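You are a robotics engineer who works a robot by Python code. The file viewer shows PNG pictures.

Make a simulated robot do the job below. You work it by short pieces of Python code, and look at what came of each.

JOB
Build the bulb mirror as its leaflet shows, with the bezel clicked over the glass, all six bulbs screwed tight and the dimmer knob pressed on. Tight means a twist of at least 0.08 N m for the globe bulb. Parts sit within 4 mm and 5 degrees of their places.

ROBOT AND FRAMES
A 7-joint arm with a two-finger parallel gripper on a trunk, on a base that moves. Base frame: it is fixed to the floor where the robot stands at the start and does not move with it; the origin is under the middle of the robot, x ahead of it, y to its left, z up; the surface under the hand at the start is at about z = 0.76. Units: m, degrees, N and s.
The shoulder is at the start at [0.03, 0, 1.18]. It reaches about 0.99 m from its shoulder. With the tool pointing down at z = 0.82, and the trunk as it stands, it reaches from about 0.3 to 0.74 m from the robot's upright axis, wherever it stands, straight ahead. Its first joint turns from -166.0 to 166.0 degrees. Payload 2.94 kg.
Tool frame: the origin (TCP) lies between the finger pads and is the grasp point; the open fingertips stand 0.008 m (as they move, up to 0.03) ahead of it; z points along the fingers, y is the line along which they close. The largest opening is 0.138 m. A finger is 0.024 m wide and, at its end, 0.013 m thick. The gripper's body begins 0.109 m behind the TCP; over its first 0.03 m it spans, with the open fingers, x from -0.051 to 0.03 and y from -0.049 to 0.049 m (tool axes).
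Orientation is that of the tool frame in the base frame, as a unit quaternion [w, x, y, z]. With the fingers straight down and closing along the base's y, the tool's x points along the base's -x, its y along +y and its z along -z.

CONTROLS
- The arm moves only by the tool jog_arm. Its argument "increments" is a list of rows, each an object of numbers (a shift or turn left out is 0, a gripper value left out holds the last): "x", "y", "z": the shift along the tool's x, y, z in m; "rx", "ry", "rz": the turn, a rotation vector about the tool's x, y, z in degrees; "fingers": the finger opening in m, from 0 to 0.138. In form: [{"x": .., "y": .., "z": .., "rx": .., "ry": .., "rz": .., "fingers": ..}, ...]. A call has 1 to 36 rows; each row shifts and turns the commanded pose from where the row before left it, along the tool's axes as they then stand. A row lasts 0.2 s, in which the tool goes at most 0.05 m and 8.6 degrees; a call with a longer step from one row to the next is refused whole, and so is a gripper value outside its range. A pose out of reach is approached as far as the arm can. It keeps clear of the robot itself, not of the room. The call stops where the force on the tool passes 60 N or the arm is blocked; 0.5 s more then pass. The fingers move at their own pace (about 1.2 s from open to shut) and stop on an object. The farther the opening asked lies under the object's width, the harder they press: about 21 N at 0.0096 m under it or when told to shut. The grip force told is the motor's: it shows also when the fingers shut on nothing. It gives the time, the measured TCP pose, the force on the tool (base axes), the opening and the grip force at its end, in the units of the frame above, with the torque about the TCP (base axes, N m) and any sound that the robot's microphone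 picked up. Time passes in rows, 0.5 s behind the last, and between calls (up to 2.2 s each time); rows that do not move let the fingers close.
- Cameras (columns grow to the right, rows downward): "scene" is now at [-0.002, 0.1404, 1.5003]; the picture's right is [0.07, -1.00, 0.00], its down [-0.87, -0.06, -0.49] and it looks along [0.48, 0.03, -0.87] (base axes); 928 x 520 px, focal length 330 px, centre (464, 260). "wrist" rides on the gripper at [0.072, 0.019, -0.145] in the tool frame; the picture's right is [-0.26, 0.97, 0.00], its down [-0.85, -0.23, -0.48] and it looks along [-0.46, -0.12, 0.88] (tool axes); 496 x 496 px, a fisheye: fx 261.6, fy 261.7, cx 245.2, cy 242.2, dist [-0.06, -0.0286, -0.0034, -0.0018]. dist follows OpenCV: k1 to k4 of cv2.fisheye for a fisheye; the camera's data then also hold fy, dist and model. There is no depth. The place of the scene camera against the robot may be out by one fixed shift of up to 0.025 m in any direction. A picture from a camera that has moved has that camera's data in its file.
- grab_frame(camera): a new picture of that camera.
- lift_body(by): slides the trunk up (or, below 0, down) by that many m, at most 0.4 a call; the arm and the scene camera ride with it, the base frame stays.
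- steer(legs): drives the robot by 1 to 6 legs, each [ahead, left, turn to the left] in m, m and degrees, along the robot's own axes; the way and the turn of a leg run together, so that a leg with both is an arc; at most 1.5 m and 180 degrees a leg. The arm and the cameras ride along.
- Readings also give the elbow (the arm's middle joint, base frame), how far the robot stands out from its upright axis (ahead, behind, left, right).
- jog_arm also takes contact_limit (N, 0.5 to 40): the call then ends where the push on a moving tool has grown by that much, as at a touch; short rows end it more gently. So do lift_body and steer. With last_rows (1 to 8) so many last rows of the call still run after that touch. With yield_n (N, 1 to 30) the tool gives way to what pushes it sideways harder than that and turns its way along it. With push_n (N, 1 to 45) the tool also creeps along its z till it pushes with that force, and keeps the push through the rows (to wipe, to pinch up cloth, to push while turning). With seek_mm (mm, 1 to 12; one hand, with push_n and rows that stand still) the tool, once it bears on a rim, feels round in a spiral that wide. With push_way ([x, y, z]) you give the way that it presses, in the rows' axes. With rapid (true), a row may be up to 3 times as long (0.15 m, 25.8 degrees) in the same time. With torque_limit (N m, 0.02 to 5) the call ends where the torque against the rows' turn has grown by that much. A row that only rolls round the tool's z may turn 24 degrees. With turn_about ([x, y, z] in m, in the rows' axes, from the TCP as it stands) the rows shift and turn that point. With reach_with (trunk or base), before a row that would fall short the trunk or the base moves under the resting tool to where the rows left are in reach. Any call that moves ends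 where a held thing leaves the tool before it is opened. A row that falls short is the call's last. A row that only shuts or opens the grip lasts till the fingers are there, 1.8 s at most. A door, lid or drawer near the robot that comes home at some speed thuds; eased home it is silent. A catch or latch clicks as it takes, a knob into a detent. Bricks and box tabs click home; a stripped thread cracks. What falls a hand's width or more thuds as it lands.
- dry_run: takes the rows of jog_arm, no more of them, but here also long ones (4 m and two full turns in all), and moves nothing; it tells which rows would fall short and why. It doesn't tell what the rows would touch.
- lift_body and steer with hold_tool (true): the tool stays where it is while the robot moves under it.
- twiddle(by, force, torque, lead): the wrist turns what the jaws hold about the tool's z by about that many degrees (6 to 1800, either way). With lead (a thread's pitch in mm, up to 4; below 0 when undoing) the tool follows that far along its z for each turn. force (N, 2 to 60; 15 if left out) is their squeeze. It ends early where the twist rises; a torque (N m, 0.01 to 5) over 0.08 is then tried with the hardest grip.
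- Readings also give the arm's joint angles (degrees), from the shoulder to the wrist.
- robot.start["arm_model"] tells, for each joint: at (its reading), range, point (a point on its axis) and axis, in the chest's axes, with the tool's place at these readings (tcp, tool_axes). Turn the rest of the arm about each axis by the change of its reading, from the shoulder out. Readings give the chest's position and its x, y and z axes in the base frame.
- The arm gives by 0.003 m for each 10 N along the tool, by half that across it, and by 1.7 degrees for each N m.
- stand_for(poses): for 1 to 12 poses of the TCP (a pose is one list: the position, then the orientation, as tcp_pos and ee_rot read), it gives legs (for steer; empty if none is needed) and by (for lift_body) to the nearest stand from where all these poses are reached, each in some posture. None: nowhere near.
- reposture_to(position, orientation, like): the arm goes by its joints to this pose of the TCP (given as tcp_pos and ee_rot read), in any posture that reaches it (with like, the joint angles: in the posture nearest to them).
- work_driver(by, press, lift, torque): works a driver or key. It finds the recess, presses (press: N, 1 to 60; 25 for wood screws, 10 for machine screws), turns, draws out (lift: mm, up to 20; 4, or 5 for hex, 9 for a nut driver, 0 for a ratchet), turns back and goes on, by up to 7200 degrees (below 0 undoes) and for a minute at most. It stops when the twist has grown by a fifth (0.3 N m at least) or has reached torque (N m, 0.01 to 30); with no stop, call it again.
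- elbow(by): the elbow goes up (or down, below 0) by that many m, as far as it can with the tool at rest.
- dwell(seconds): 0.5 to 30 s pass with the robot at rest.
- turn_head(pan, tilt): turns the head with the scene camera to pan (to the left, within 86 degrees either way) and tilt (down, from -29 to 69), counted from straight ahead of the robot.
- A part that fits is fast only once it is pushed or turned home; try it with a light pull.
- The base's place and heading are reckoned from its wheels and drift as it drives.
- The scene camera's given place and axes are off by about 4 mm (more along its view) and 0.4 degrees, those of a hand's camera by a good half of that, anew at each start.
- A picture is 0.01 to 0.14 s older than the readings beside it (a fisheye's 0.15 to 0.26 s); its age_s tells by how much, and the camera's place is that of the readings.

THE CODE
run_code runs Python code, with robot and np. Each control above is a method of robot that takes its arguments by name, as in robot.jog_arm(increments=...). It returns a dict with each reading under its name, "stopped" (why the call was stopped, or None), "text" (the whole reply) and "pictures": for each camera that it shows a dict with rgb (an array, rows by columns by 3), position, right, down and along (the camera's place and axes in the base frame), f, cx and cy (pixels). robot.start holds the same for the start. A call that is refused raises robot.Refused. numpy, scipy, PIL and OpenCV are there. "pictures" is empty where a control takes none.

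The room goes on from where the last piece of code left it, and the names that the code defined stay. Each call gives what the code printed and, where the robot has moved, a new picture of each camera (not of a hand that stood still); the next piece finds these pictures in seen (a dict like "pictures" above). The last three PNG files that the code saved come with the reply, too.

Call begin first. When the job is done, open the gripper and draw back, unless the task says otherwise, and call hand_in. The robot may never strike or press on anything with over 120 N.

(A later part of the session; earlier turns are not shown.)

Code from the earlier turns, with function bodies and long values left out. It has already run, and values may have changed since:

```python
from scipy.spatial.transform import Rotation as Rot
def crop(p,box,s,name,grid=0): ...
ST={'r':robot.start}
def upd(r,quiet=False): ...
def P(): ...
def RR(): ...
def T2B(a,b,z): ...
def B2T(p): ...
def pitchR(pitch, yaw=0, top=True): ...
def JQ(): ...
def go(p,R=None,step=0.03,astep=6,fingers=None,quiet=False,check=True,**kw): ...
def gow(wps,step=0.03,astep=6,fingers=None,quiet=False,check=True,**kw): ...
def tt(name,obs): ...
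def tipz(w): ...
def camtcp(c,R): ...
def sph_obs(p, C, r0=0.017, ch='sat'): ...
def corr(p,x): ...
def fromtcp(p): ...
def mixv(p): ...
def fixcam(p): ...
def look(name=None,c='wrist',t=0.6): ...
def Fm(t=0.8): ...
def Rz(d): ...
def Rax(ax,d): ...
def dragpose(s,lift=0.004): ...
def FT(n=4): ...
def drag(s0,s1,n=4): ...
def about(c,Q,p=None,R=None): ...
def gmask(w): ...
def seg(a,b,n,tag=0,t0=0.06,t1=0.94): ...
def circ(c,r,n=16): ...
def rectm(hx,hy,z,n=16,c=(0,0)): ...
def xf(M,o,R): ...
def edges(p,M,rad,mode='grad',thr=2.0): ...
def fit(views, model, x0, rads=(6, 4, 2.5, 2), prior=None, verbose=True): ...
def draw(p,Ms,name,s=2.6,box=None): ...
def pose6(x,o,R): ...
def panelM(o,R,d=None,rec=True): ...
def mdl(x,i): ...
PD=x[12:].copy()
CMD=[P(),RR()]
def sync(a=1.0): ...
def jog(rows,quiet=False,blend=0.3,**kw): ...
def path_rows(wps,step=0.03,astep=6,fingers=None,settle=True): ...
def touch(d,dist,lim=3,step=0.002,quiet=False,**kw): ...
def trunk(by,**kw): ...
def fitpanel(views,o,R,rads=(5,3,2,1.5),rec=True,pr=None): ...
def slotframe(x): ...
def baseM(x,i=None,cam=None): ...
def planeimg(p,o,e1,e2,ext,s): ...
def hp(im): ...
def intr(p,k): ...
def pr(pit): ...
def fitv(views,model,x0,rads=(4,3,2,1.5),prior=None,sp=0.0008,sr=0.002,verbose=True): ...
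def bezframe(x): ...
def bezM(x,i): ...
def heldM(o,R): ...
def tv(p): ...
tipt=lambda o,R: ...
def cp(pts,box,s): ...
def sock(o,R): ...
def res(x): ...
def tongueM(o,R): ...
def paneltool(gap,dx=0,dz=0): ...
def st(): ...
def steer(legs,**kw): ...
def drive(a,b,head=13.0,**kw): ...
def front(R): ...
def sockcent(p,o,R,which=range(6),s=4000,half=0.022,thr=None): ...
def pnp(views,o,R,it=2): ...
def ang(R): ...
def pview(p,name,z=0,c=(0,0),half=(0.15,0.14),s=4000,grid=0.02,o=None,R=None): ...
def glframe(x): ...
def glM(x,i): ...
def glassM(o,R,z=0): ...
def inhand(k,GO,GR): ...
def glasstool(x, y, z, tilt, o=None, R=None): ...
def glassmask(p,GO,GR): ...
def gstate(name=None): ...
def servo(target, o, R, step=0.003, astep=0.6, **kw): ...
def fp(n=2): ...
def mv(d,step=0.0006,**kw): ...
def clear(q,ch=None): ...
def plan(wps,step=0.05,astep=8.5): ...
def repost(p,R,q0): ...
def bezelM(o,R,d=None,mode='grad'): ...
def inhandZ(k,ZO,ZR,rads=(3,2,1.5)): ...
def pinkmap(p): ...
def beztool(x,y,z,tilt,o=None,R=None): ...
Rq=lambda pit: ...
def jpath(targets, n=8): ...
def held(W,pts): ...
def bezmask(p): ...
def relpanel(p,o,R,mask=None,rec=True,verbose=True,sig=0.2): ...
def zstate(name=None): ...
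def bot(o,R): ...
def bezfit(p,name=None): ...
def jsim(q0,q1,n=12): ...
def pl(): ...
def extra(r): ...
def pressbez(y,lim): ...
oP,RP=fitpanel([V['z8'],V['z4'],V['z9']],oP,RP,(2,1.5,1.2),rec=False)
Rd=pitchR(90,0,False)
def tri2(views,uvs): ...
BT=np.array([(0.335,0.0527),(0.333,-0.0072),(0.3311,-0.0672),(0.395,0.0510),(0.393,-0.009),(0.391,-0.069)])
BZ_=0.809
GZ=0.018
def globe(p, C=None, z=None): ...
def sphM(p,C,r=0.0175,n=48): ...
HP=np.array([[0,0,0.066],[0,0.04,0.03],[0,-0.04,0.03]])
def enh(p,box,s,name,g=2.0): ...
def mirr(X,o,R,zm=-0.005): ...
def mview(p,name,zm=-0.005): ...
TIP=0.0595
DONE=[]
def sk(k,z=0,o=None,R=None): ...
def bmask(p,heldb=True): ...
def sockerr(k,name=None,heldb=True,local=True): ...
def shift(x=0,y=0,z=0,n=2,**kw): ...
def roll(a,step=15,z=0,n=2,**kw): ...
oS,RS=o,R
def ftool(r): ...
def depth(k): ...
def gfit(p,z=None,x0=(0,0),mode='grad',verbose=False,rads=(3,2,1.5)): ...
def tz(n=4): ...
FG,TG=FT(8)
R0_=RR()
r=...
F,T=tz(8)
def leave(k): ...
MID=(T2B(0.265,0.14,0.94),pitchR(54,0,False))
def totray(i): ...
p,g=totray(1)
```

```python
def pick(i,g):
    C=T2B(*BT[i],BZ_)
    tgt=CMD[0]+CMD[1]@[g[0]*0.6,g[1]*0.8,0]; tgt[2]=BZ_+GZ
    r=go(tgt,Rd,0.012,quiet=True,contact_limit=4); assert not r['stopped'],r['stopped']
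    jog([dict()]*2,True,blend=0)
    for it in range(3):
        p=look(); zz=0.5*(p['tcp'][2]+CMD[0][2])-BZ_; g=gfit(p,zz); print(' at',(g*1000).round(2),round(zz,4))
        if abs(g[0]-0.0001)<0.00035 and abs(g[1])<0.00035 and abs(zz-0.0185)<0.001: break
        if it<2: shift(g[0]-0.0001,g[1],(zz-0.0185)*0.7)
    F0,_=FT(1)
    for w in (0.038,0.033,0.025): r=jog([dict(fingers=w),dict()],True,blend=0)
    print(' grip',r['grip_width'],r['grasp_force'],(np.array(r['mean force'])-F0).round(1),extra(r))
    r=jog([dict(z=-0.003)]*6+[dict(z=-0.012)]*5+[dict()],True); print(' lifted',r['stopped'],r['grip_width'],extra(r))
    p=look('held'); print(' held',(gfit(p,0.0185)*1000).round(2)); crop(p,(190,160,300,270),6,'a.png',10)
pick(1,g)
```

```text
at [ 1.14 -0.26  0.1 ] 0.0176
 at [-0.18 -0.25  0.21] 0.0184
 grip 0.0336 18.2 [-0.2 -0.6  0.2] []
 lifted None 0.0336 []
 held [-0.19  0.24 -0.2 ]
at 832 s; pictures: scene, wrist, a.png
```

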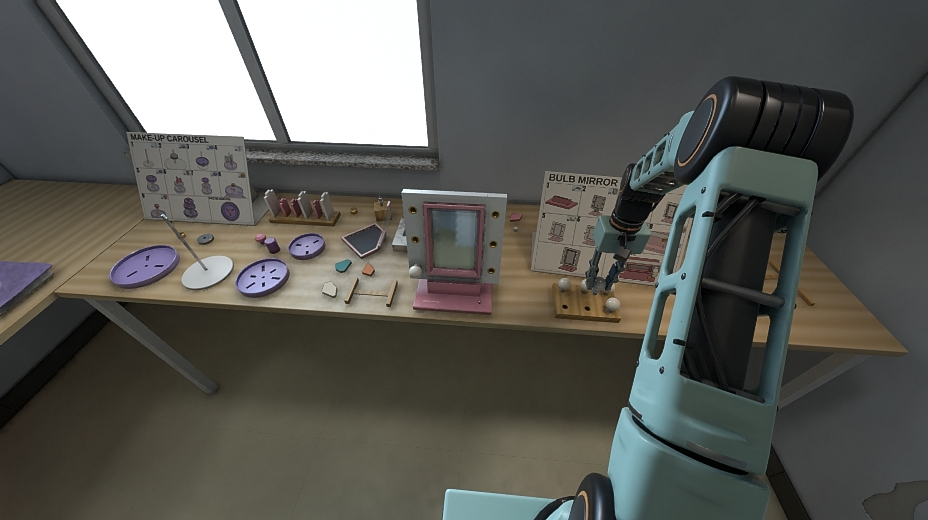

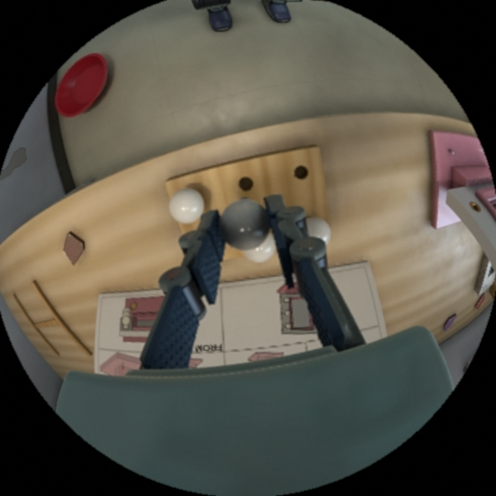

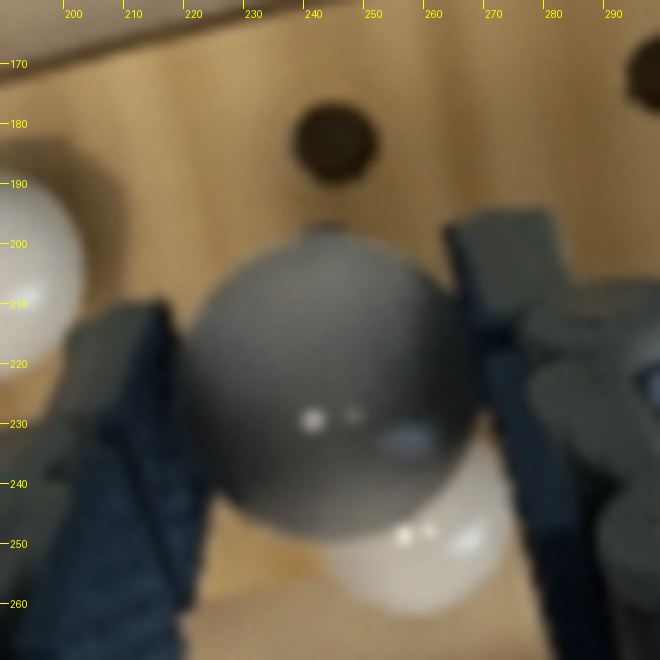

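```python
OFF=np.array([0.0015,0.0012,0.0])
def carry(k):
    W=[(T2B(0.31,0.08,0.93),pitchR(72,0,False)),MID]
    pre=sk(k,TIP+0.075)+RP@OFF
    if k[1]=='L': W+=[(T2B(0.26,0.30,0.95),pitchR(27,0,False)),(sk(k,TIP+0.075)+RP[:,0]*0.04,front(RP))]
    else: W+=[(T2B(0.275,0.23,max(0.92,pre[2]-0.02)),pitchR(27,0,False))]
    W+=[(sk(k,TIP+0.04)+RP@OFF,front(RP))]
    held(W,HP); plan(W); return W
def align(k):
    global oS,RS
    go(sk(k,TIP+0.028)+RP@OFF,front(RP),0.01,quiet=True); jog([dict()]*2,True,blend=0)
    p,o,R,e,l=sockerr(k); oS,RS=o,R
    m=0.5*(e+l); shift(m[0],m[1],e[2]-TIP-0.025,1)
    for a in (-75,-75):
        roll(a); p,o,R,e,l=sockerr(k); m=0.5*(e+l); print('   in panel axes',(RP.T@p['R']@m*1000).round(1))
        shift(m[0]*0.6,m[1]*0.6,0,1)
    return p,o,R
W=carry('BR')
gow(W,0.03,6)
p,o,R=align('BR'); draw(p,panelM(o,R,rec=False),'a.png',2.2);
```

```text
min dist to panel 0.033 min z 0.867 a range 0.28 0.35
[ 15.  33.   7. 113.  -1.  17.  -9.] 0.0001 elb [-0.    0.1   1.46] wr [0.23 0.08 1.19] {'upper': 0.471, 'fore': 0.219, 'wrist': 0.146, 'cam': 0.229}
[ 10.  25.   8. 137.   2. -18.  -7.] 0.0001 elb [-0.04  0.13  1.48] wr [0.11 0.14 1.16] {'upper': 0.529, 'fore': 0.242, 'wrist': 0.15, 'cam': 0.241}
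[ -5.  47.  11. 143.  15. -74.  -6.] 0.0006 elb [0.07 0.19 1.39] wr [0.03 0.23 1.04] {'upper': 0.411, 'fore': 0.3, 'wrist': 0.161, 'cam': 0.255}
[ -12.   70.   11.  131.   18. -103.   -3.] 0.0001 elb [0.13 0.23 1.26] wr [0.02 0.27 0.93] {'upper': 0.283, 'fore': 0.287, 'wrist': 0.15, 'cam': 0.226}
every row is in reach
t 835.5 pos [0.2194, 0.3186, 0.879] q [0.639, -0.079, 0.762, 0.068] F [-0.9, -0.1, -0.8] T [-0.03, 0.01, 0.03] w 0.0336 gf 17.9 J [-12.1, 70.7, 10.7, 131.1, 17.5, -103.3, -3.3]  
    mean force: [0.26, 0.6, -0.29] | joints allow a turn about the tool's z of: [250.0, -260.0]
   T [0.2854 0.2611 0.879 ] err mm [ 0.6  0.1 -0.2] [0.03 0.06 0.05]
BR socket in tool [-0.9  1.2 87.8] local [-0.6  1.4 87.8] axis [ 0.19 -0.05] panel [0.4003 0.3622 0.9475] tilt 10.36 yaw -1.09 roll -0.21 J [ -12.   70.   10.  130.   17. -101.   -4.]
BR socket in tool [ 0.4  0.2 83.6] local [ 0.   0.  83.6] axis [0.25 0.27] panel [0.4003 0.362  0.9472] tilt 10.34 yaw -1.15 roll -0.16 J [-36.  70.  -9. 129.  30. -92. -58.]
   in panel axes [  0.   -0.2 -83.6]
BR socket in tool [ 0.1  3.7 81.3] local [ 0.   0.6 81.4] axis [-0.23  0.26] panel [0.3969 0.361  0.9458] tilt 10.25 yaw -1.08 roll -0.08 J [ -57.   77.  -26.  129.   38.  -79. -115.]
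   in panel axes [  1.7  -1.  -81.4]
at 844 s; pictures: scene, wrist, a.png
```

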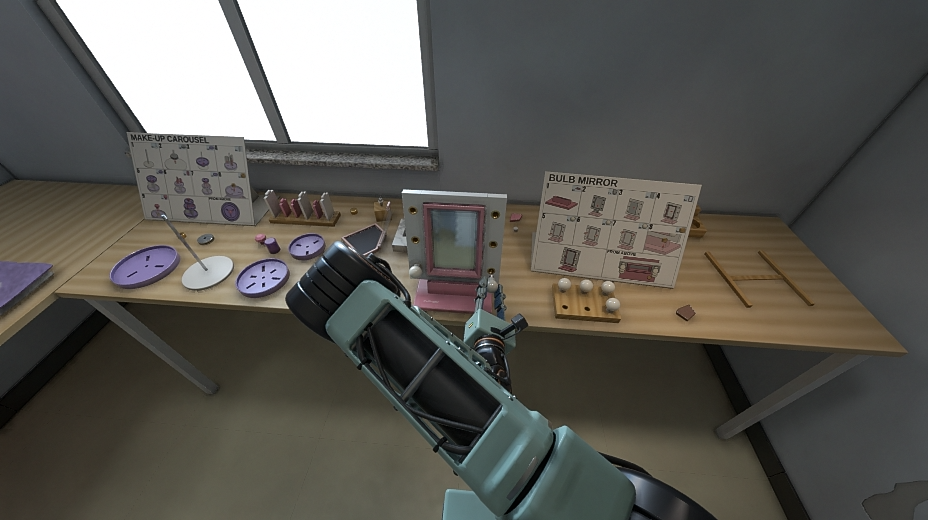

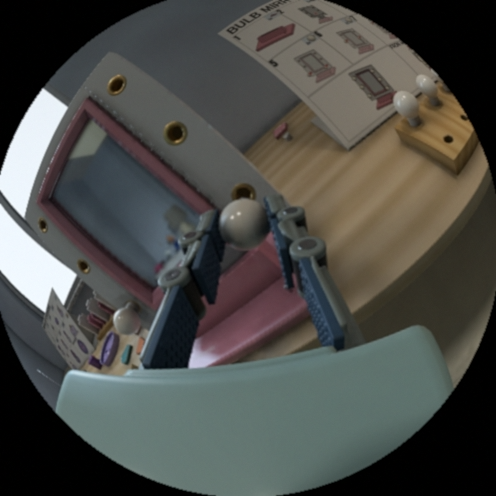

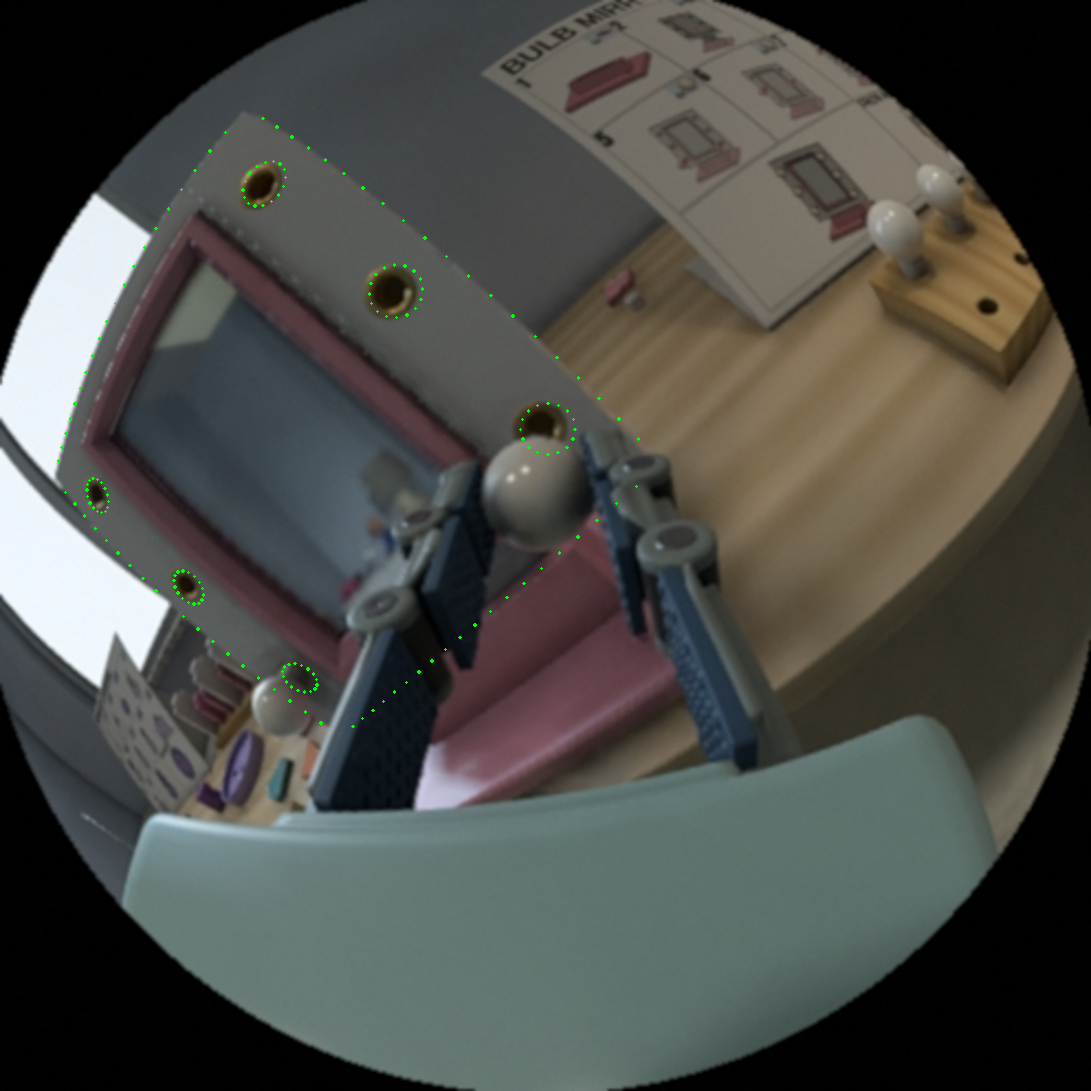

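```python
def sockerr(k,name=None,heldb=True,local=True):
    p=look(name); p['mask']=bmask(p,heldb)
    md=lambda x,i:panelM(*pose6(x,oS,RS),rec=False)
    x=fit([p],md,np.zeros(6),(4,3,2,1.5,1.2),prior=lambda x:x[3:]*5/np.radians(0.15)*0.5,verbose=False); o,R=pose6(x,oS,RS)
    S=sk(k,0,o,R); e=p['R'].T@(S-p['tcp']); out=e.copy()
    if local:
        def md(x,i): return [(xf(circ((x[0],x[1],0),PD[5]),S,R),'chroma')]
        x=fit([p],md,[0,0],(2,1.5,1.2),verbose=False); out=p['R'].T@(S+R@[x[0],x[1],0]-p['tcp'])
    a=np.degrees(p['R'].T@(-R[:,2]))[:2]
    print(k,'socket in tool',(e*1000).round(1),'local',(out*1000).round(1),'axis',a.round(2),'panel',B2T(o),ang(R),'J',JQ().round(0))
    return p,o,R,e,out
p,o,R,e,l=sockerr('BR'); shift(l[0],l[1]); p,o,R,e,l=sockerr('BR'); draw(p,panelM(o,R,rec=False),'a.png',4,(140,90,340,290));
```

```text
BR socket in tool [ 0.3 -0.9 82.8] local [-0.4 -0.9 82.8] axis [-0.27  0.44] panel [0.3996 0.3626 0.9469] tilt 10.42 yaw -1.12 roll -0.16 J [ -57.   77.  -26.  129.   38.  -79. -115.]
BR socket in tool [ 0.5  0.2 82.7] local [ 0.3 -0.1 82.7] axis [-0.23  0.41] panel [0.4001 0.3634 0.9462] tilt 10.38 yaw -1.10 roll -0.15 J [ -57.   77.  -26.  129.   38.  -79. -115.]
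at 845 s; pictures: scene, wrist, a.png
```

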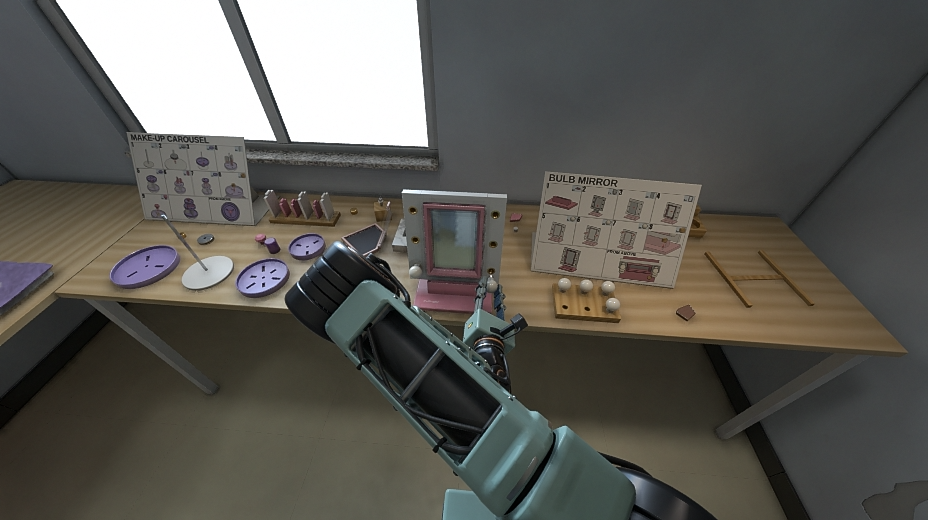

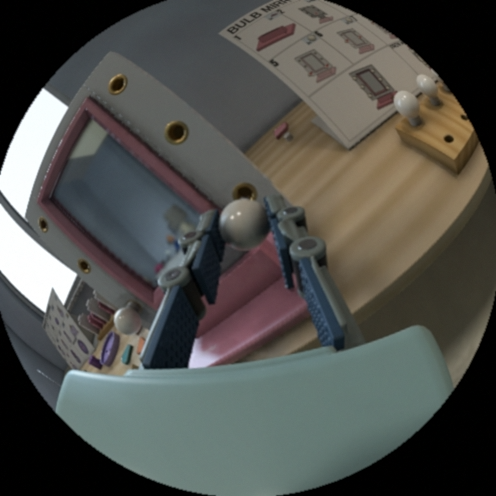

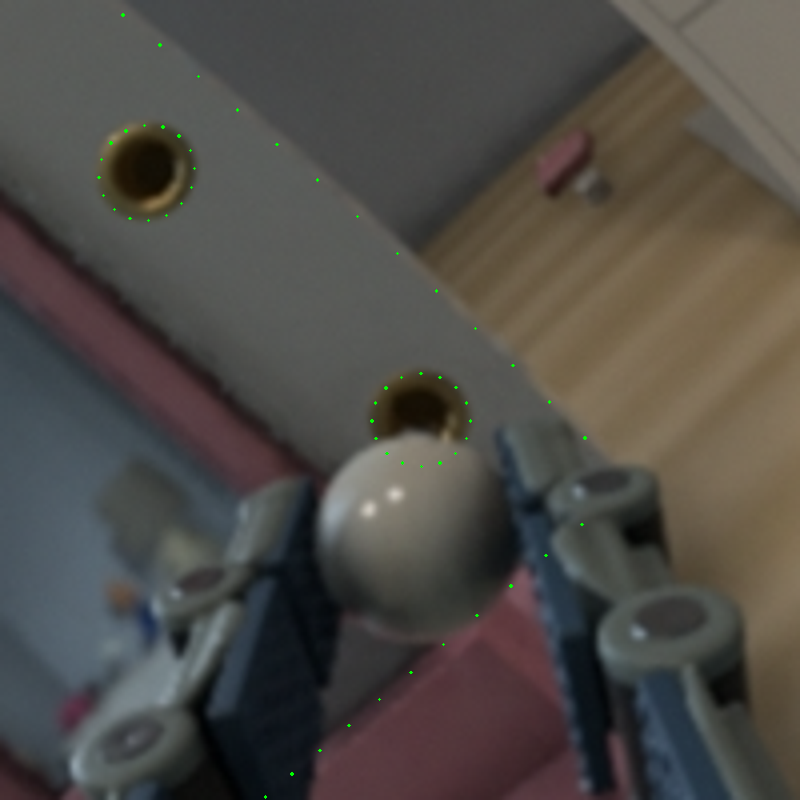

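```python
def insert(k,o,R,e):
    global oS,RS,FG,TG
    oS,RS=o,R
    d=e[2]-TIP-0.003; shift(0,0,d/2,0); shift(0,0,d/2)
    p,o,R,e,l=sockerr(k); m=0.5*(e+l); shift(*np.clip(m[:2]*0.6,-0.0007,0.0007),0,1)
    FG,TG=FT(2); log=[]
    for i in range(20):
        r=shift(0,0,0.001 if depth(k)<4 else 0.0007); F,T=ftool(r); log.append((round(depth(k),1),F.round(1).tolist(),extra(r)))
        if abs(F[2])>2.0 or np.hypot(*F[:2])>3: break
        if np.hypot(*F[:2])>1.2: shift(F[0]*0.00015,F[1]*0.00015,0,0)
    print(*log[-5:],sep='\n'); return depth(k),F
def start(k,n=11):
    tot=0; F=ftool(ST['r'])[0]
    for i in range(n):
        dz=0.0002+np.clip((F[2]+3.0)*0.00015,-0.0004,0.0003); lat=np.where(np.abs(F[:2])>1.0,F[:2]*0.0001,0)
        r=jog([dict(x=float(lat[0]),y=float(lat[1]),rz=10.0,z=float(dz/3))]+[dict(rz=10.0,z=float(dz/3))]*2+[dict()]*3,True,blend=0); F,T=ftool(r); tot+=30
        print(tot,'depth',round(depth(k),1),F.round(1),T.round(2),JQ()[6],r['stopped'] or '',extra(r) or '')
        if abs(T[2])>0.13 or np.hypot(*F[:2])>4 or abs(F[2])>9 or r['stopped']: return False
        if JQ()[6]>145: break
    back=0; ok=False
    for i in range(7):
        r=shift(0,0,-0.0006,3); back+=0.0006; F,T=ftool(r)
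        if F[2]>1.2: ok=True; break
    print('pull',round(back*1000,1),'depth',round(depth(k),1),F.round(1),ok)
    r=shift(0,0,0.0008,2); print(ftool(r)[0].round(1)); return ok
d,F=insert('BR',o,R,e)
if d>4.5: ok=start('BR')
```

```text
BR socket in tool [ 1.  -0.7 62.5] local [-0.  -0.6 62.5] axis [-0.49  0.46] panel [0.4002 0.3624 0.9474] tilt 10.66 yaw -1.41 roll 0.03 J [ -55.   77.  -28.  126.   37.  -77. -115.]
(np.float64(7.9), [-0.7, 1.0, 0.4], [])
(np.float64(7.0), [-1.1, -0.1, -0.6], [])
(np.float64(7.0), [-1.5, 0.4, -1.0], [])
(np.float64(7.0), [-1.5, 0.3, -2.0], [])
(np.float64(7.1), [0.5, -0.7, -5.3], [])
30 depth 7.3 [-1.5  0.4 -4.3] [-0.13 -0.05 -0.04] -93.6  
60 depth 7.5 [-1.5 -1.5 -2.6] [-0.03  0.01 -0.06] -71.5  
90 depth 9.5 [-0.7  0.6 -3.2] [-0.02 -0.06 -0.07] -48.9  
120 depth 9.8 [-0.7  0.9 -2.5] [-0.01 -0.03 -0.03] -27.1  
150 depth 10.1 [-1.3 -0.4 -3.7] [ 0.    0.01 -0.08] -5.4  
180 depth 8.4 [ 1.4  0.3 -2.2] [ 0.05  0.05 -0.07] 15.9  
210 depth 8.6 [ 0.7 -0.  -2.2] [-0.01  0.07 -0.03] 35.7  
240 depth 8.8 [ 0.9 -0.2 -2.6] [ 0.14  0.   -0.05] 55.5  
270 depth 10.8 [ 0.7  1.1 -4.9] [ 0.18 -0.01 -0.06] 75.0  
300 depth 11.0 [-0.1 -0.7 -2.4] [-0.    0.03 -0.05] 94.0  
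330 depth 11.3 [-1.7 -0.6 -2.6] [-0.01  0.02 -0.07] 112.9  
pull 2.4 depth 11.1 [ 0.3 -0.6  2.5] True
[0.6 0.  0.6]
at 880 s; pictures: scene, wrist
```

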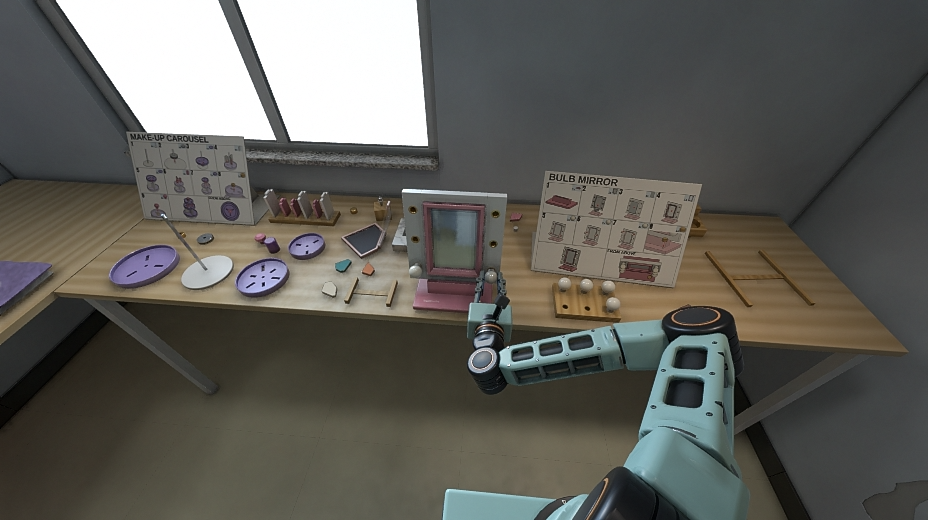

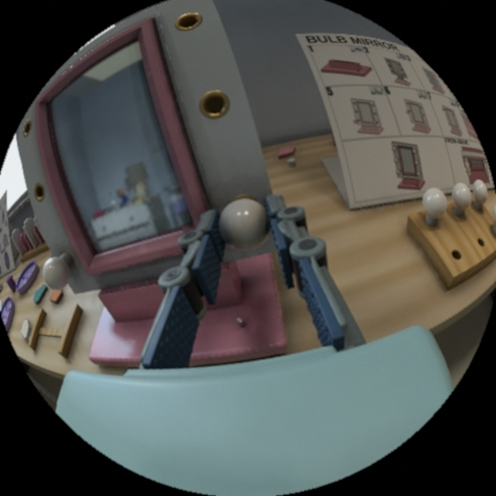

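```python
def finish(k):
    for w in (0.032,0.037,0.046): r=jog([dict(fingers=w),dict()],True,blend=0)
    gs=[]
    for a in (0,-90,-90):
        if a: roll(a)
        p=look(); g=gfit(p,0.0185); gs.append(p['R']@[g[0],g[1],0]); print((g*1000).round(2),'in panel axes',(RP.T@gs[-1]*1000).round(2),JQ().round(0))
    m=np.mean(gs,0); assert np.linalg.norm(m)<0.002,m
    m=CMD[1].T@m; shift(m[0],m[1],0.0004)
    d0=depth(k)
    r=upd(robot.twiddle(by=900,force=12,torque=0.14,lead=2.5),True); sync()
    print('twiddle:',r['stopped'],r.get('fingers rolled'),r.get('strokes'),extra(r),'depth',round(d0,1),'->',round(depth(k),1))
    p,o,R,e,l=sockerr(k,'fin'+k,local=False); g=gfit(p,0.0185); print('globe',(g*1000).round(2)); return r
def check(k,lim=0.115):
    global FG,TG
    FG,TG=FT(6)
    for w in (0.038,0.032,0.022): r=jog([dict(fingers=w),dict()],True,blend=0)
    F,T=tz(4); print('grip',r['grip_width'],r['grasp_force'],F.round(1),T.round(3))
    for i in range(10):
        r=jog([dict(rz=0.5),dict(),dict()],True,blend=0); F,T=tz(6)
        print(round(0.5*(i+1),1),F.round(1),T.round(3),extra(r))
        if T[2]<-lim: break
    for w in (0.030,0.037,0.05): r=jog([dict(fingers=w),dict()],True,blend=0)
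    return T[2]
r=finish('BR')
if 'torque asked' in (r['stopped'] or ''): check('BR')
```

```text
[-0.31 -0.22  0.22] in panel axes [-0.22 -0.31  0.  ] [ 41. 103.  52. 124. -24. -91. 113.]
[-0.56 -0.47  0.05] in panel axes [ 0.56 -0.48 -0.01] [ 17.  82.  33. 123.  -5. -99.  55.]
[-0.16 -0.95  0.05] in panel axes [0.95 0.16 0.  ] [-10.  72.  10. 123.  15. -96.  -5.]
twiddle: the twist at the wrist rose to the torque asked for 541.0 5 [] depth 11.2 -> 14.8
BR socket in tool [ 0.8  0.  44.1] local [ 0.8  0.  44.1] axis [-0.5  -0.81] panel [0.4002 0.3633 0.9495] tilt 10.33 yaw -1.21 roll -0.22 J [ 37. 100.  49. 122. -21. -92.  96.]
globe [-0.79 -0.15  0.2 ]
grip 0.0344 19.0 [ 0.2  0.  -0.1] [-0.006  0.005 -0.004]
0.5 [ 0.2  0.1 -0.1] [-0.039  0.002 -0.141] []
at 938 s; pictures: scene, wrist
```

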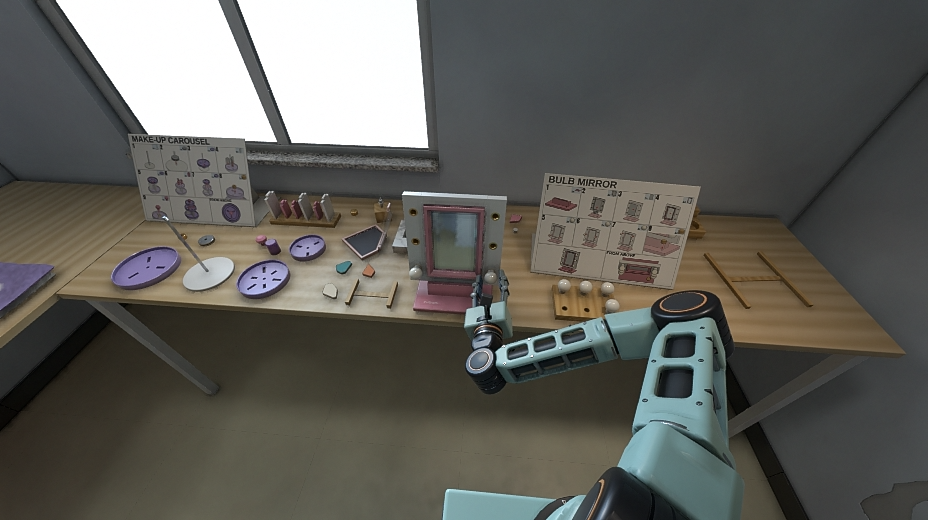

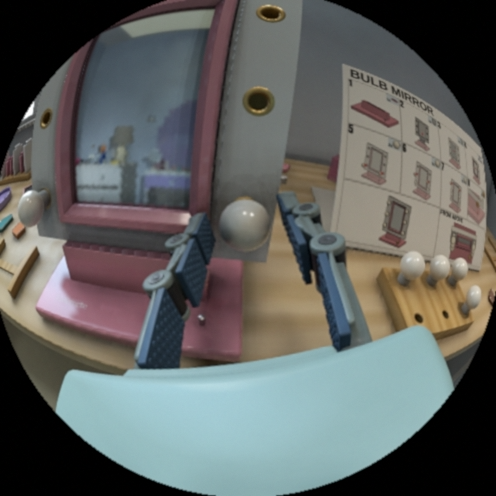

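```python
DONE.append('BR')
leave('BR')
go(oP+RP@[0.03,0,0.13],front(RP),0.03,quiet=True); jog([dict()]*2,True)
p=look('e1'); o,R=relpanel(p,oP,RP,bmask(p,False),rec=False,sig=0.15); print(B2T(o),ang(R)); pview(p,'b.png',0,(0,-0.03),(0.17,0.15),3000,o=o,R=R)
p,g=totray(2)
pick(2,g)
```

```text
left BR [  -9.   74.   14.  130.   16. -106.   -8.]
fit n 95 med res 0.22
[0.4012 0.3614 0.9468] tilt 9.94 yaw -1.35 roll -0.11
mid [ 22.  27.  21. 137.  16. -19. -24.]
above [ 15.  54. -10.  79.  11.  48. -30.] [-1.62 -0.25  0.  ] 0.0689
 at [ 0.1  -0.76  0.05] 0.0182
 at [0.12 0.15 0.08] 0.0182
 grip 0.0334 18.0 [-0.1 -0.5 -0.3] []
 lifted None 0.0334 []
 held [ 0.17  0.43 -0.31]
at 960 s; pictures: scene, wrist, b.png, a.png
```

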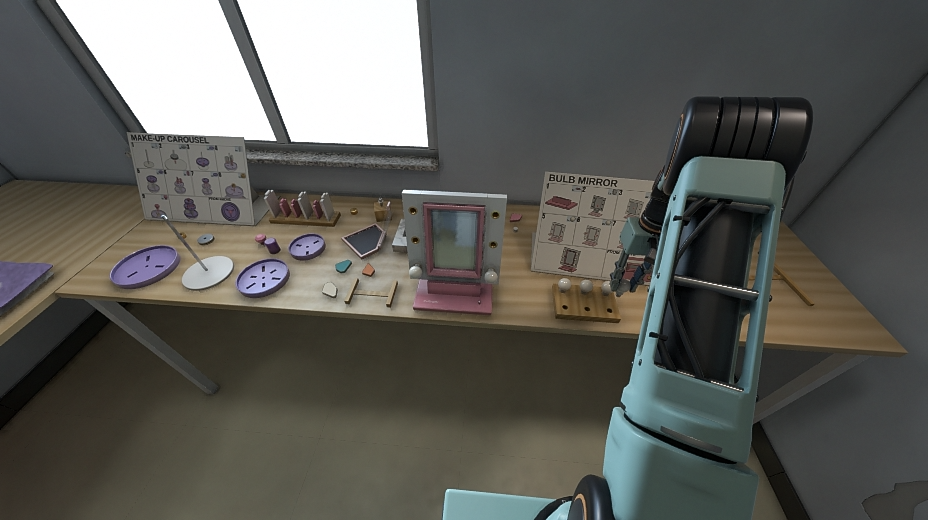

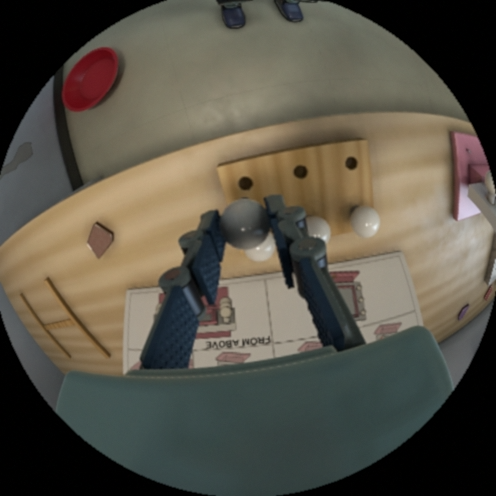

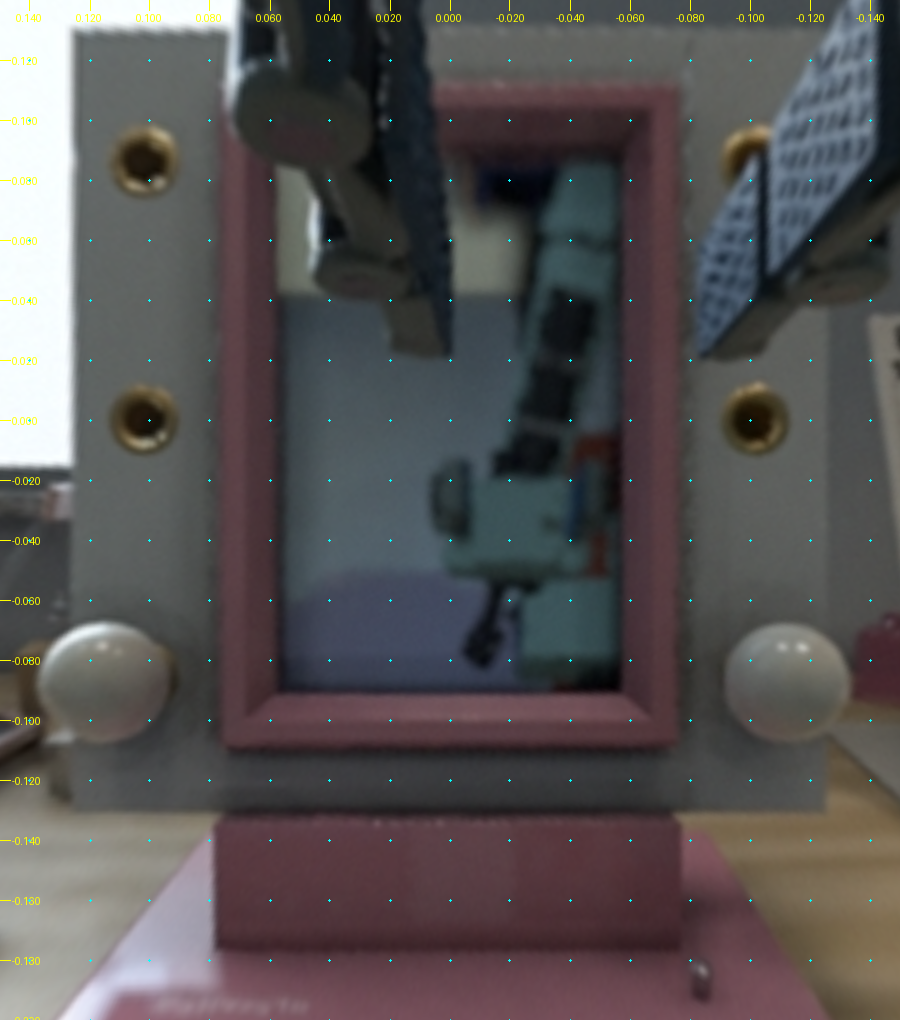

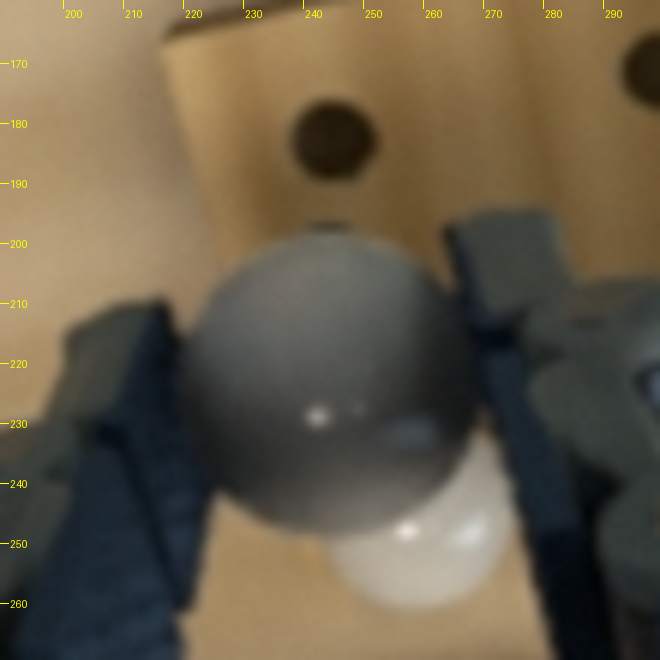

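```python
oP,RP=0.5*(oP+o),RP
HP=np.array([[0,0,0.066],[0,0,0.04],[0.012,0.04,0.03],[-0.012,0.04,0.03],[0.012,-0.04,0.03],[-0.012,-0.04,0.03],[0,0.05,-0.02],[0,-0.05,-0.02]])
def dense(W,n=8):
    out=[];p,R=CMD
    for p1,R1 in W:
        rv=Rot.from_matrix(R.T@R1).as_rotvec()
        out+=[(p+(p1-p)*t,R@Rot.from_rotvec(rv*t).as_matrix()) for t in np.linspace(0,1,n+1)[1:]]; p,R=p1,R1
    return out
def bclear(W):
    X=np.array([p+HP@R.T for p,R in dense(W)]); d=min(np.linalg.norm(X-sk(k,0.03),axis=-1).min() for k in DONE)-0.0175
    print('bulb clearance',round(d,3)); held(dense(W),HP); return d
def align(k):
    global oS,RS
    oS,RS=oP+RP@OFF*0.5,RP
    go(sk(k,TIP+0.028)+RP@OFF*0.5,front(RP),0.01,quiet=True); jog([dict()]*2,True,blend=0)
    p,o,R,e,l=sockerr(k); oS,RS=o,R
    m=0.5*(e+l); shift(m[0],m[1],e[2]-TIP-0.025,1)
    for a in (-75,-75):
        roll(a); p,o,R,e,l=sockerr(k); m=0.5*(e+l) if np.linalg.norm(e-l)<0.001 else l
        shift(m[0]*0.7,m[1]*0.7,0,2)
    p,o,R,e,l=sockerr(k)
    return p,o,R,e,l
W=carry('ML'); assert bclear(W)>0.02
gow(W,0.03,6,quiet=True)
p,o,R,e,l=align('ML'); draw(p,panelM(o,R,rec=False),'a.png',2.2);
```

```text
min dist to panel 0.033 min z 0.867 a range 0.24 0.37
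[  6.  33.  -4. 113.  17.  17. -26.] 0.0001 elb [0.   0.13 1.46] wr [0.23 0.08 1.19] {'upper': 0.446, 'fore': 0.224, 'wrist': 0.146, 'cam': 0.229}
[ 24.  27.  23. 137.  18. -20. -26.] 0.0002 elb [-0.04  0.09  1.48] wr [0.11 0.14 1.16] {'upper': 0.527, 'fore': 0.242, 'wrist': 0.15, 'cam': 0.242}
[ -1.  46.  30. 143.  30. -77. -18.] 0.0026 elb [0.06 0.18 1.4 ] wr [0.02 0.3  1.07] {'upper': 0.422, 'fore': 0.302, 'wrist': 0.166, 'cam': 0.271}
[-21.  60.  32. 126.  39. -99. -20.] 0.0001 elb [0.08 0.29 1.33] wr [0.   0.43 1.02] {'upper': 0.356, 'fore': 0.343, 'wrist': 0.185, 'cam': 0.26}
[-22.  62.  32. 117.  39. -94. -25.] 0.0 elb [0.08 0.3  1.32] wr [0.04 0.47 1.01] {'upper': 0.349, 'fore': 0.322, 'wrist': 0.15, 'cam': 0.225}
every row is in reach
bulb clearance 0.041
min dist to panel 0.033 min z 0.842 a range 0.24 0.37
ML socket in tool [ 1.4  0.2 86.3] local [ 1.2 -0.2 86.3] axis [0.31 0.07] panel [0.3988 0.362  0.9453] tilt 10.07 yaw -0.98 roll -0.18 J [-23.  62.  31. 115.  38. -92. -25.]
ML socket in tool [-0.3 -1.6 84.5] local [-0.4 -1.6 84.5] axis [-0.59  0.07] panel [0.3993 0.3613 0.947 ] tilt 10.06 yaw -0.58 roll -0.10 J [-37.  57.  14. 114.  47. -82. -90.]
ML socket in tool [ 0.7  0.6 83.8] local [-0.   0.8 83.8] axis [-0.66 -0.03] panel [0.3979 0.3612 0.9456] tilt 10.75 yaw -0.96 roll -0.11 J [ -51.   56.   -0.  114.   52.  -73. -158.]
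ML socket in tool [ 0.4 -0.4 83.8] local [-0.1 -0.3 83.8] axis [-0.66 -0.01] panel [0.3993 0.3612 0.947 ] tilt 10.76 yaw -0.98 roll -0.11 J [ -51.   56.   -0.  114.   52.  -73. -157.]
at 973 s; pictures: scene, wrist, a.png
```

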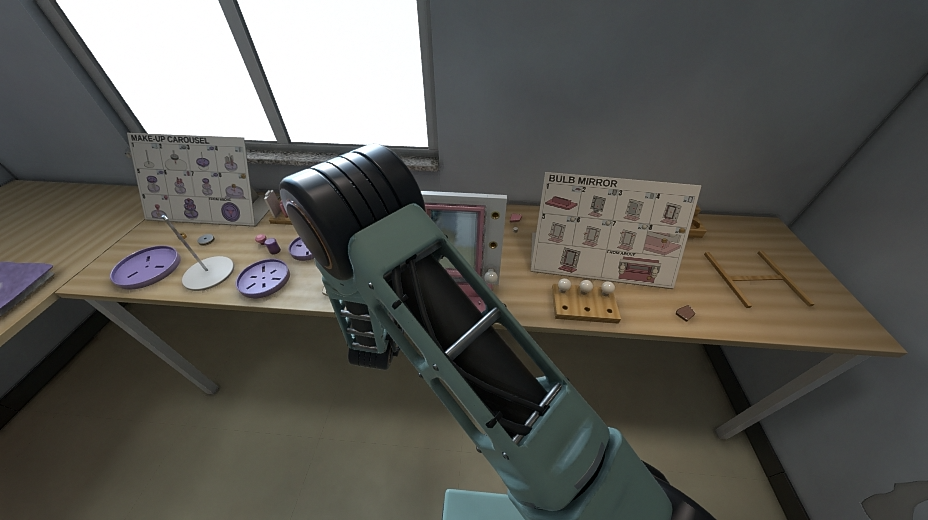

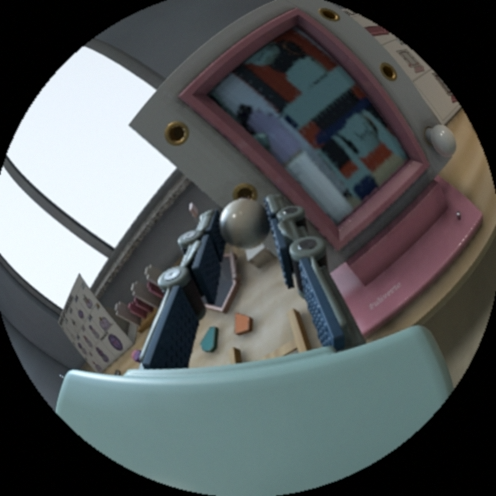

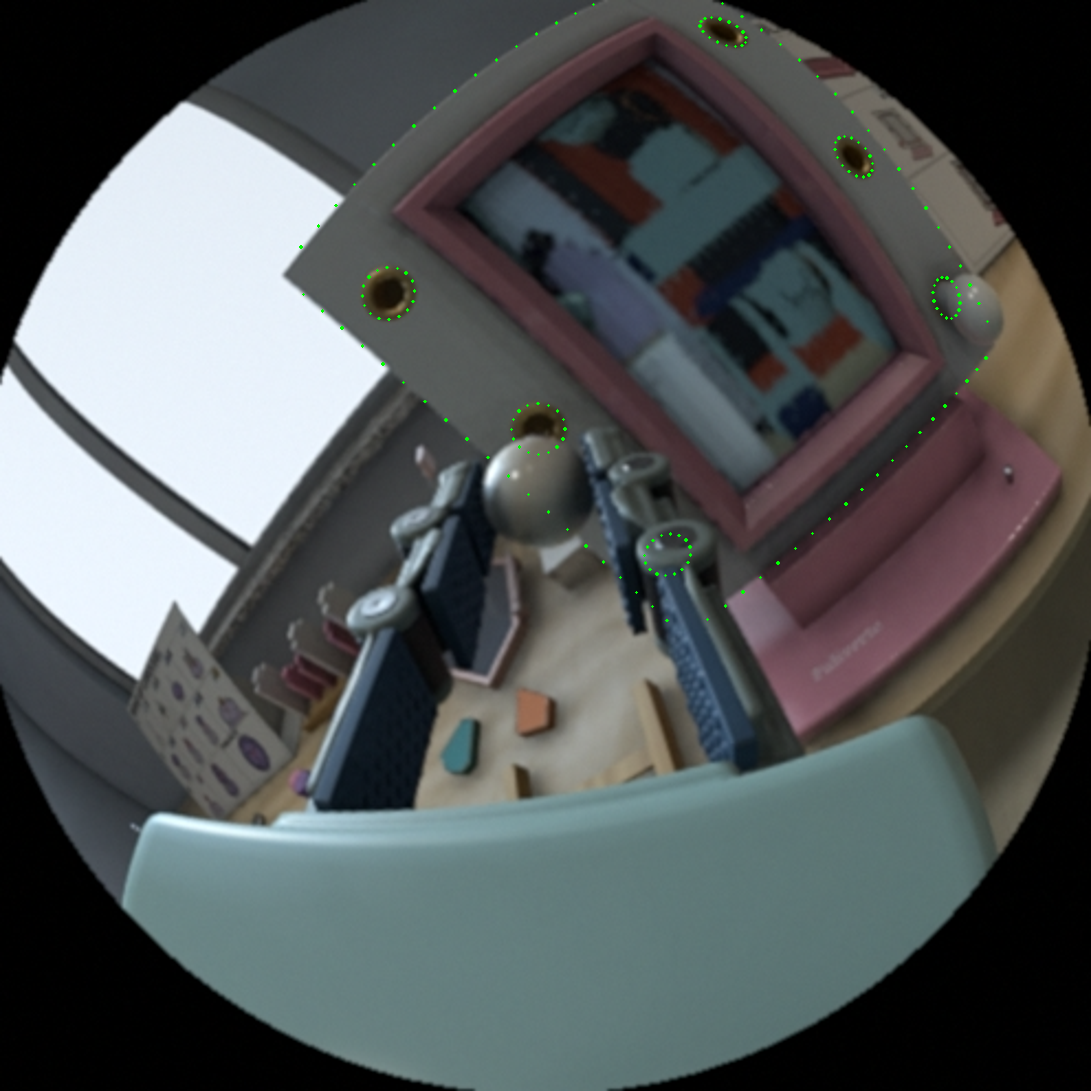

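```python
d,F=insert('ML',o,R,e); ok=False
if d>4.5: ok=start('ML')
```

```text
ML socket in tool [ 0.3  0.  62.8] local [ 0.2 -0.1 62.8] axis [-0.71 -0.04] panel [0.3988 0.3608 0.9469] tilt 10.79 yaw -0.93 roll -0.11 J [ -49.   57.   -2.  112.   51.  -71. -158.]
(np.float64(6.1), [-1.4, 0.6, 0.4], [])
(np.float64(6.4), [-0.4, -0.0, 0.6], [])
(np.float64(6.6), [0.2, 0.5, -2.0], [])
(np.float64(6.6), [-0.1, 0.3, -1.8], [])
(np.float64(6.0), [0.5, 1.1, -4.0], [])
30 depth 6.1 [ 0.3  0.6 -2.3] [-0.1  -0.01 -0.02] -131.8  
60 depth 6.3 [ 0.4  1.5 -3. ] [-0.16  0.03 -0.  ] -105.2  
90 depth 7.0 [ 1.4  0.3 -2.4] [-0.09  0.04  0.02] -79.0  
120 depth 7.3 [ 0.6  0.9 -2.4] [-0.05  0.04 -0.  ] -53.4  
150 depth 7.5 [ 0.7  1.2 -3. ] [-0.04  0.04 -0.03] -28.4  
180 depth 8.5 [ 1.3 -0.2 -4.4] [ 0.01 -0.07  0.01] -4.3  
210 depth 8.8 [ 0.2  0.7 -4.6] [-0.   -0.05 -0.02] 18.8  
240 depth 8.8 [ 0.3  1.1 -2.8] [ 0.04 -0.02 -0.02] 40.9  
270 depth 9.4 [ 2.  -1.9 -2.5] [-0.08 -0.01 -0.  ] 62.5  
300 depth 9.7 [ 1.7  1.  -2.9] [ 0.01 -0.04 -0.  ] 82.9  
330 depth 9.9 [ 1.1 -0.3 -3. ] [-0.02  0.1  -0.03] 103.4  
pull 2.4 depth 8.6 [-0.2 -0.5  1.2] True
[ 0.  -0.5  0.4]
at 1006 s; pictures: scene, wrist
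```

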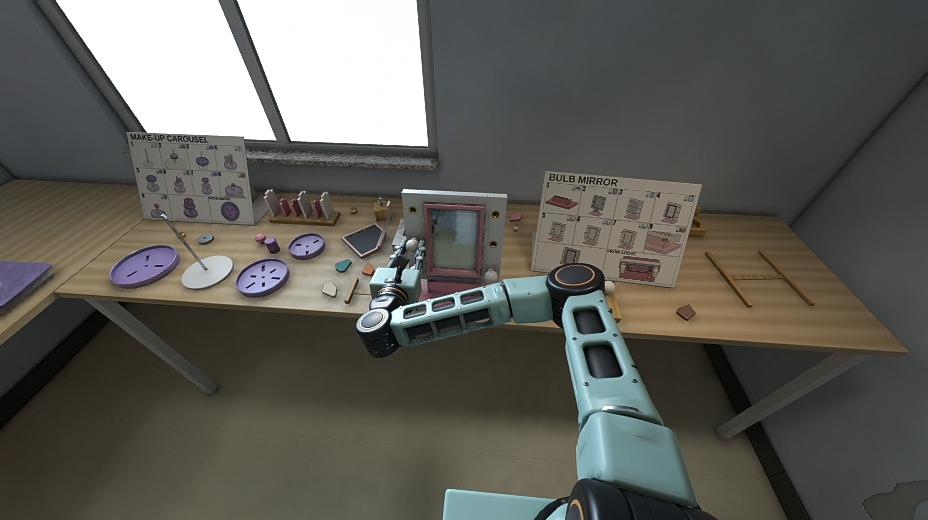

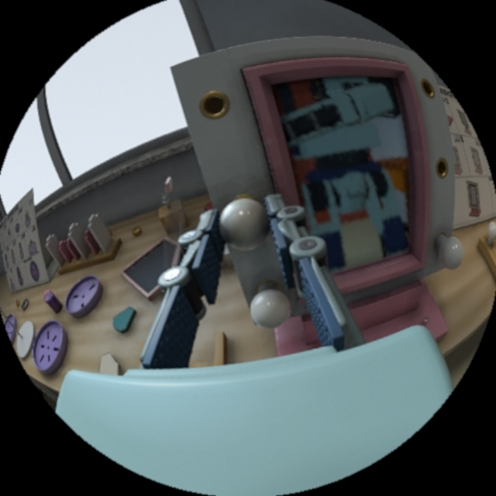

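```python
r=finish('ML')
if 'torque asked' in (r['stopped'] or ''): check('ML')
```

```text
[ 0.17 -0.16 -0.03] in panel axes [-0.16  0.17 -0.  ] [  10.  104.   73.  110.   -6. -102.  103.]
[ 0.47 -0.43 -0.03] in panel axes [-0.47 -0.43  0.  ] [ -2.  80.  53. 109.  17. -99.  41.]
[0.76 0.4  0.05] in panel axes [-0.41 -0.76  0.  ] [-20.  65.  31. 109.  35. -89. -28.]
twiddle: the twist at the wrist rose to the torque asked for 552.0 5 [] depth 10.9 -> 14.6
ML socket in tool [ 1.7 -0.  46.5] local [ 1.7 -0.  46.5] axis [ 0.47 -0.13] panel [0.4001 0.3618 0.946 ] tilt 10.12 yaw -1.36 roll -0.15 J [   4.   91.   64.  108.    7. -101.   97.]
globe [ 0.33 -0.17  0.07]
grip 0.034 19.5 [0.  0.1 0.1] [0.011 0.01  0.007]
0.5 [0.  0.1 0.1] [ 0.002  0.002 -0.004] []
1.0 [ 0.2 -0.1  0.1] [-0.043  0.005 -0.141] []
at 1066 s; pictures: scene, wrist
```

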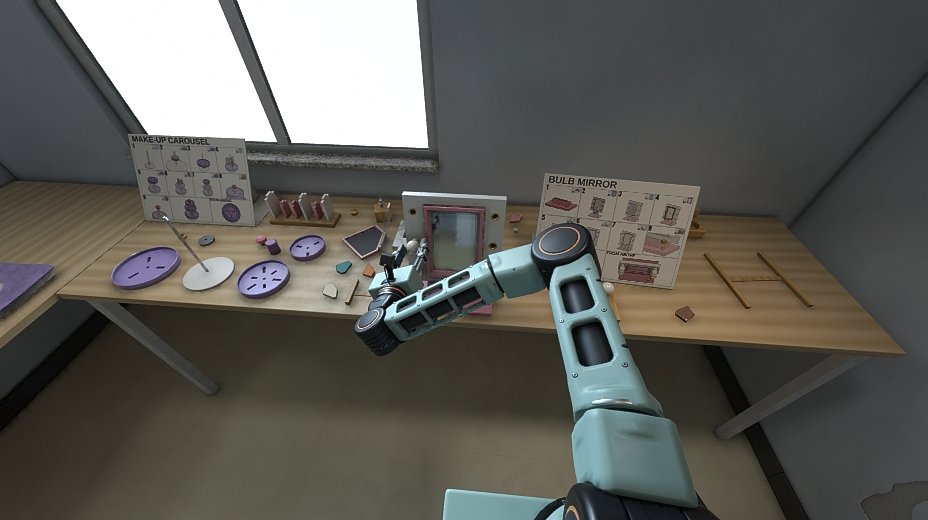

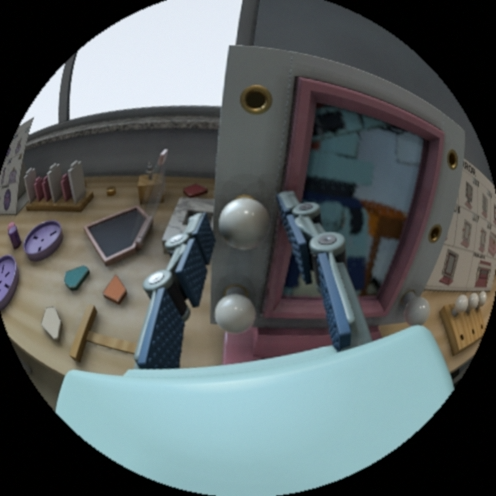

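```python
DONE.append('ML')
leave('ML')
jog([dict(z=-0.015)]*2,True)
print(bclear([(T2B(0.26,0.29,0.95),pitchR(27,0,False)),MID]))
p,g=totray(3)
pick(3,g)
```

```text
left ML [-26.  61.  29. 116.  42. -93. -23.]
bulb clearance 0.029
min dist to panel 0.071 min z 0.887 a range 0.24 0.33
0.029316185199891605
mid [ 20.  28.  19. 137.  13. -20. -21.]
above [  4.  59.  -8.  69.  10.  53. -15.] [-0.24 -0.26 -0.27] 0.069
 at [-1.28 -1.02  0.09] 0.018
 at [ 0.81  0.17 -0.07] 0.0181
 at [-0.31  0.28 -0.02] 0.0182
 grip 0.0334 18.2 [-0.3 -0.1  0.5] []
 lifted None 0.0334 []
 held [-0.5   0.16 -0.42]
at 1089 s; pictures: scene, wrist, a.png
```

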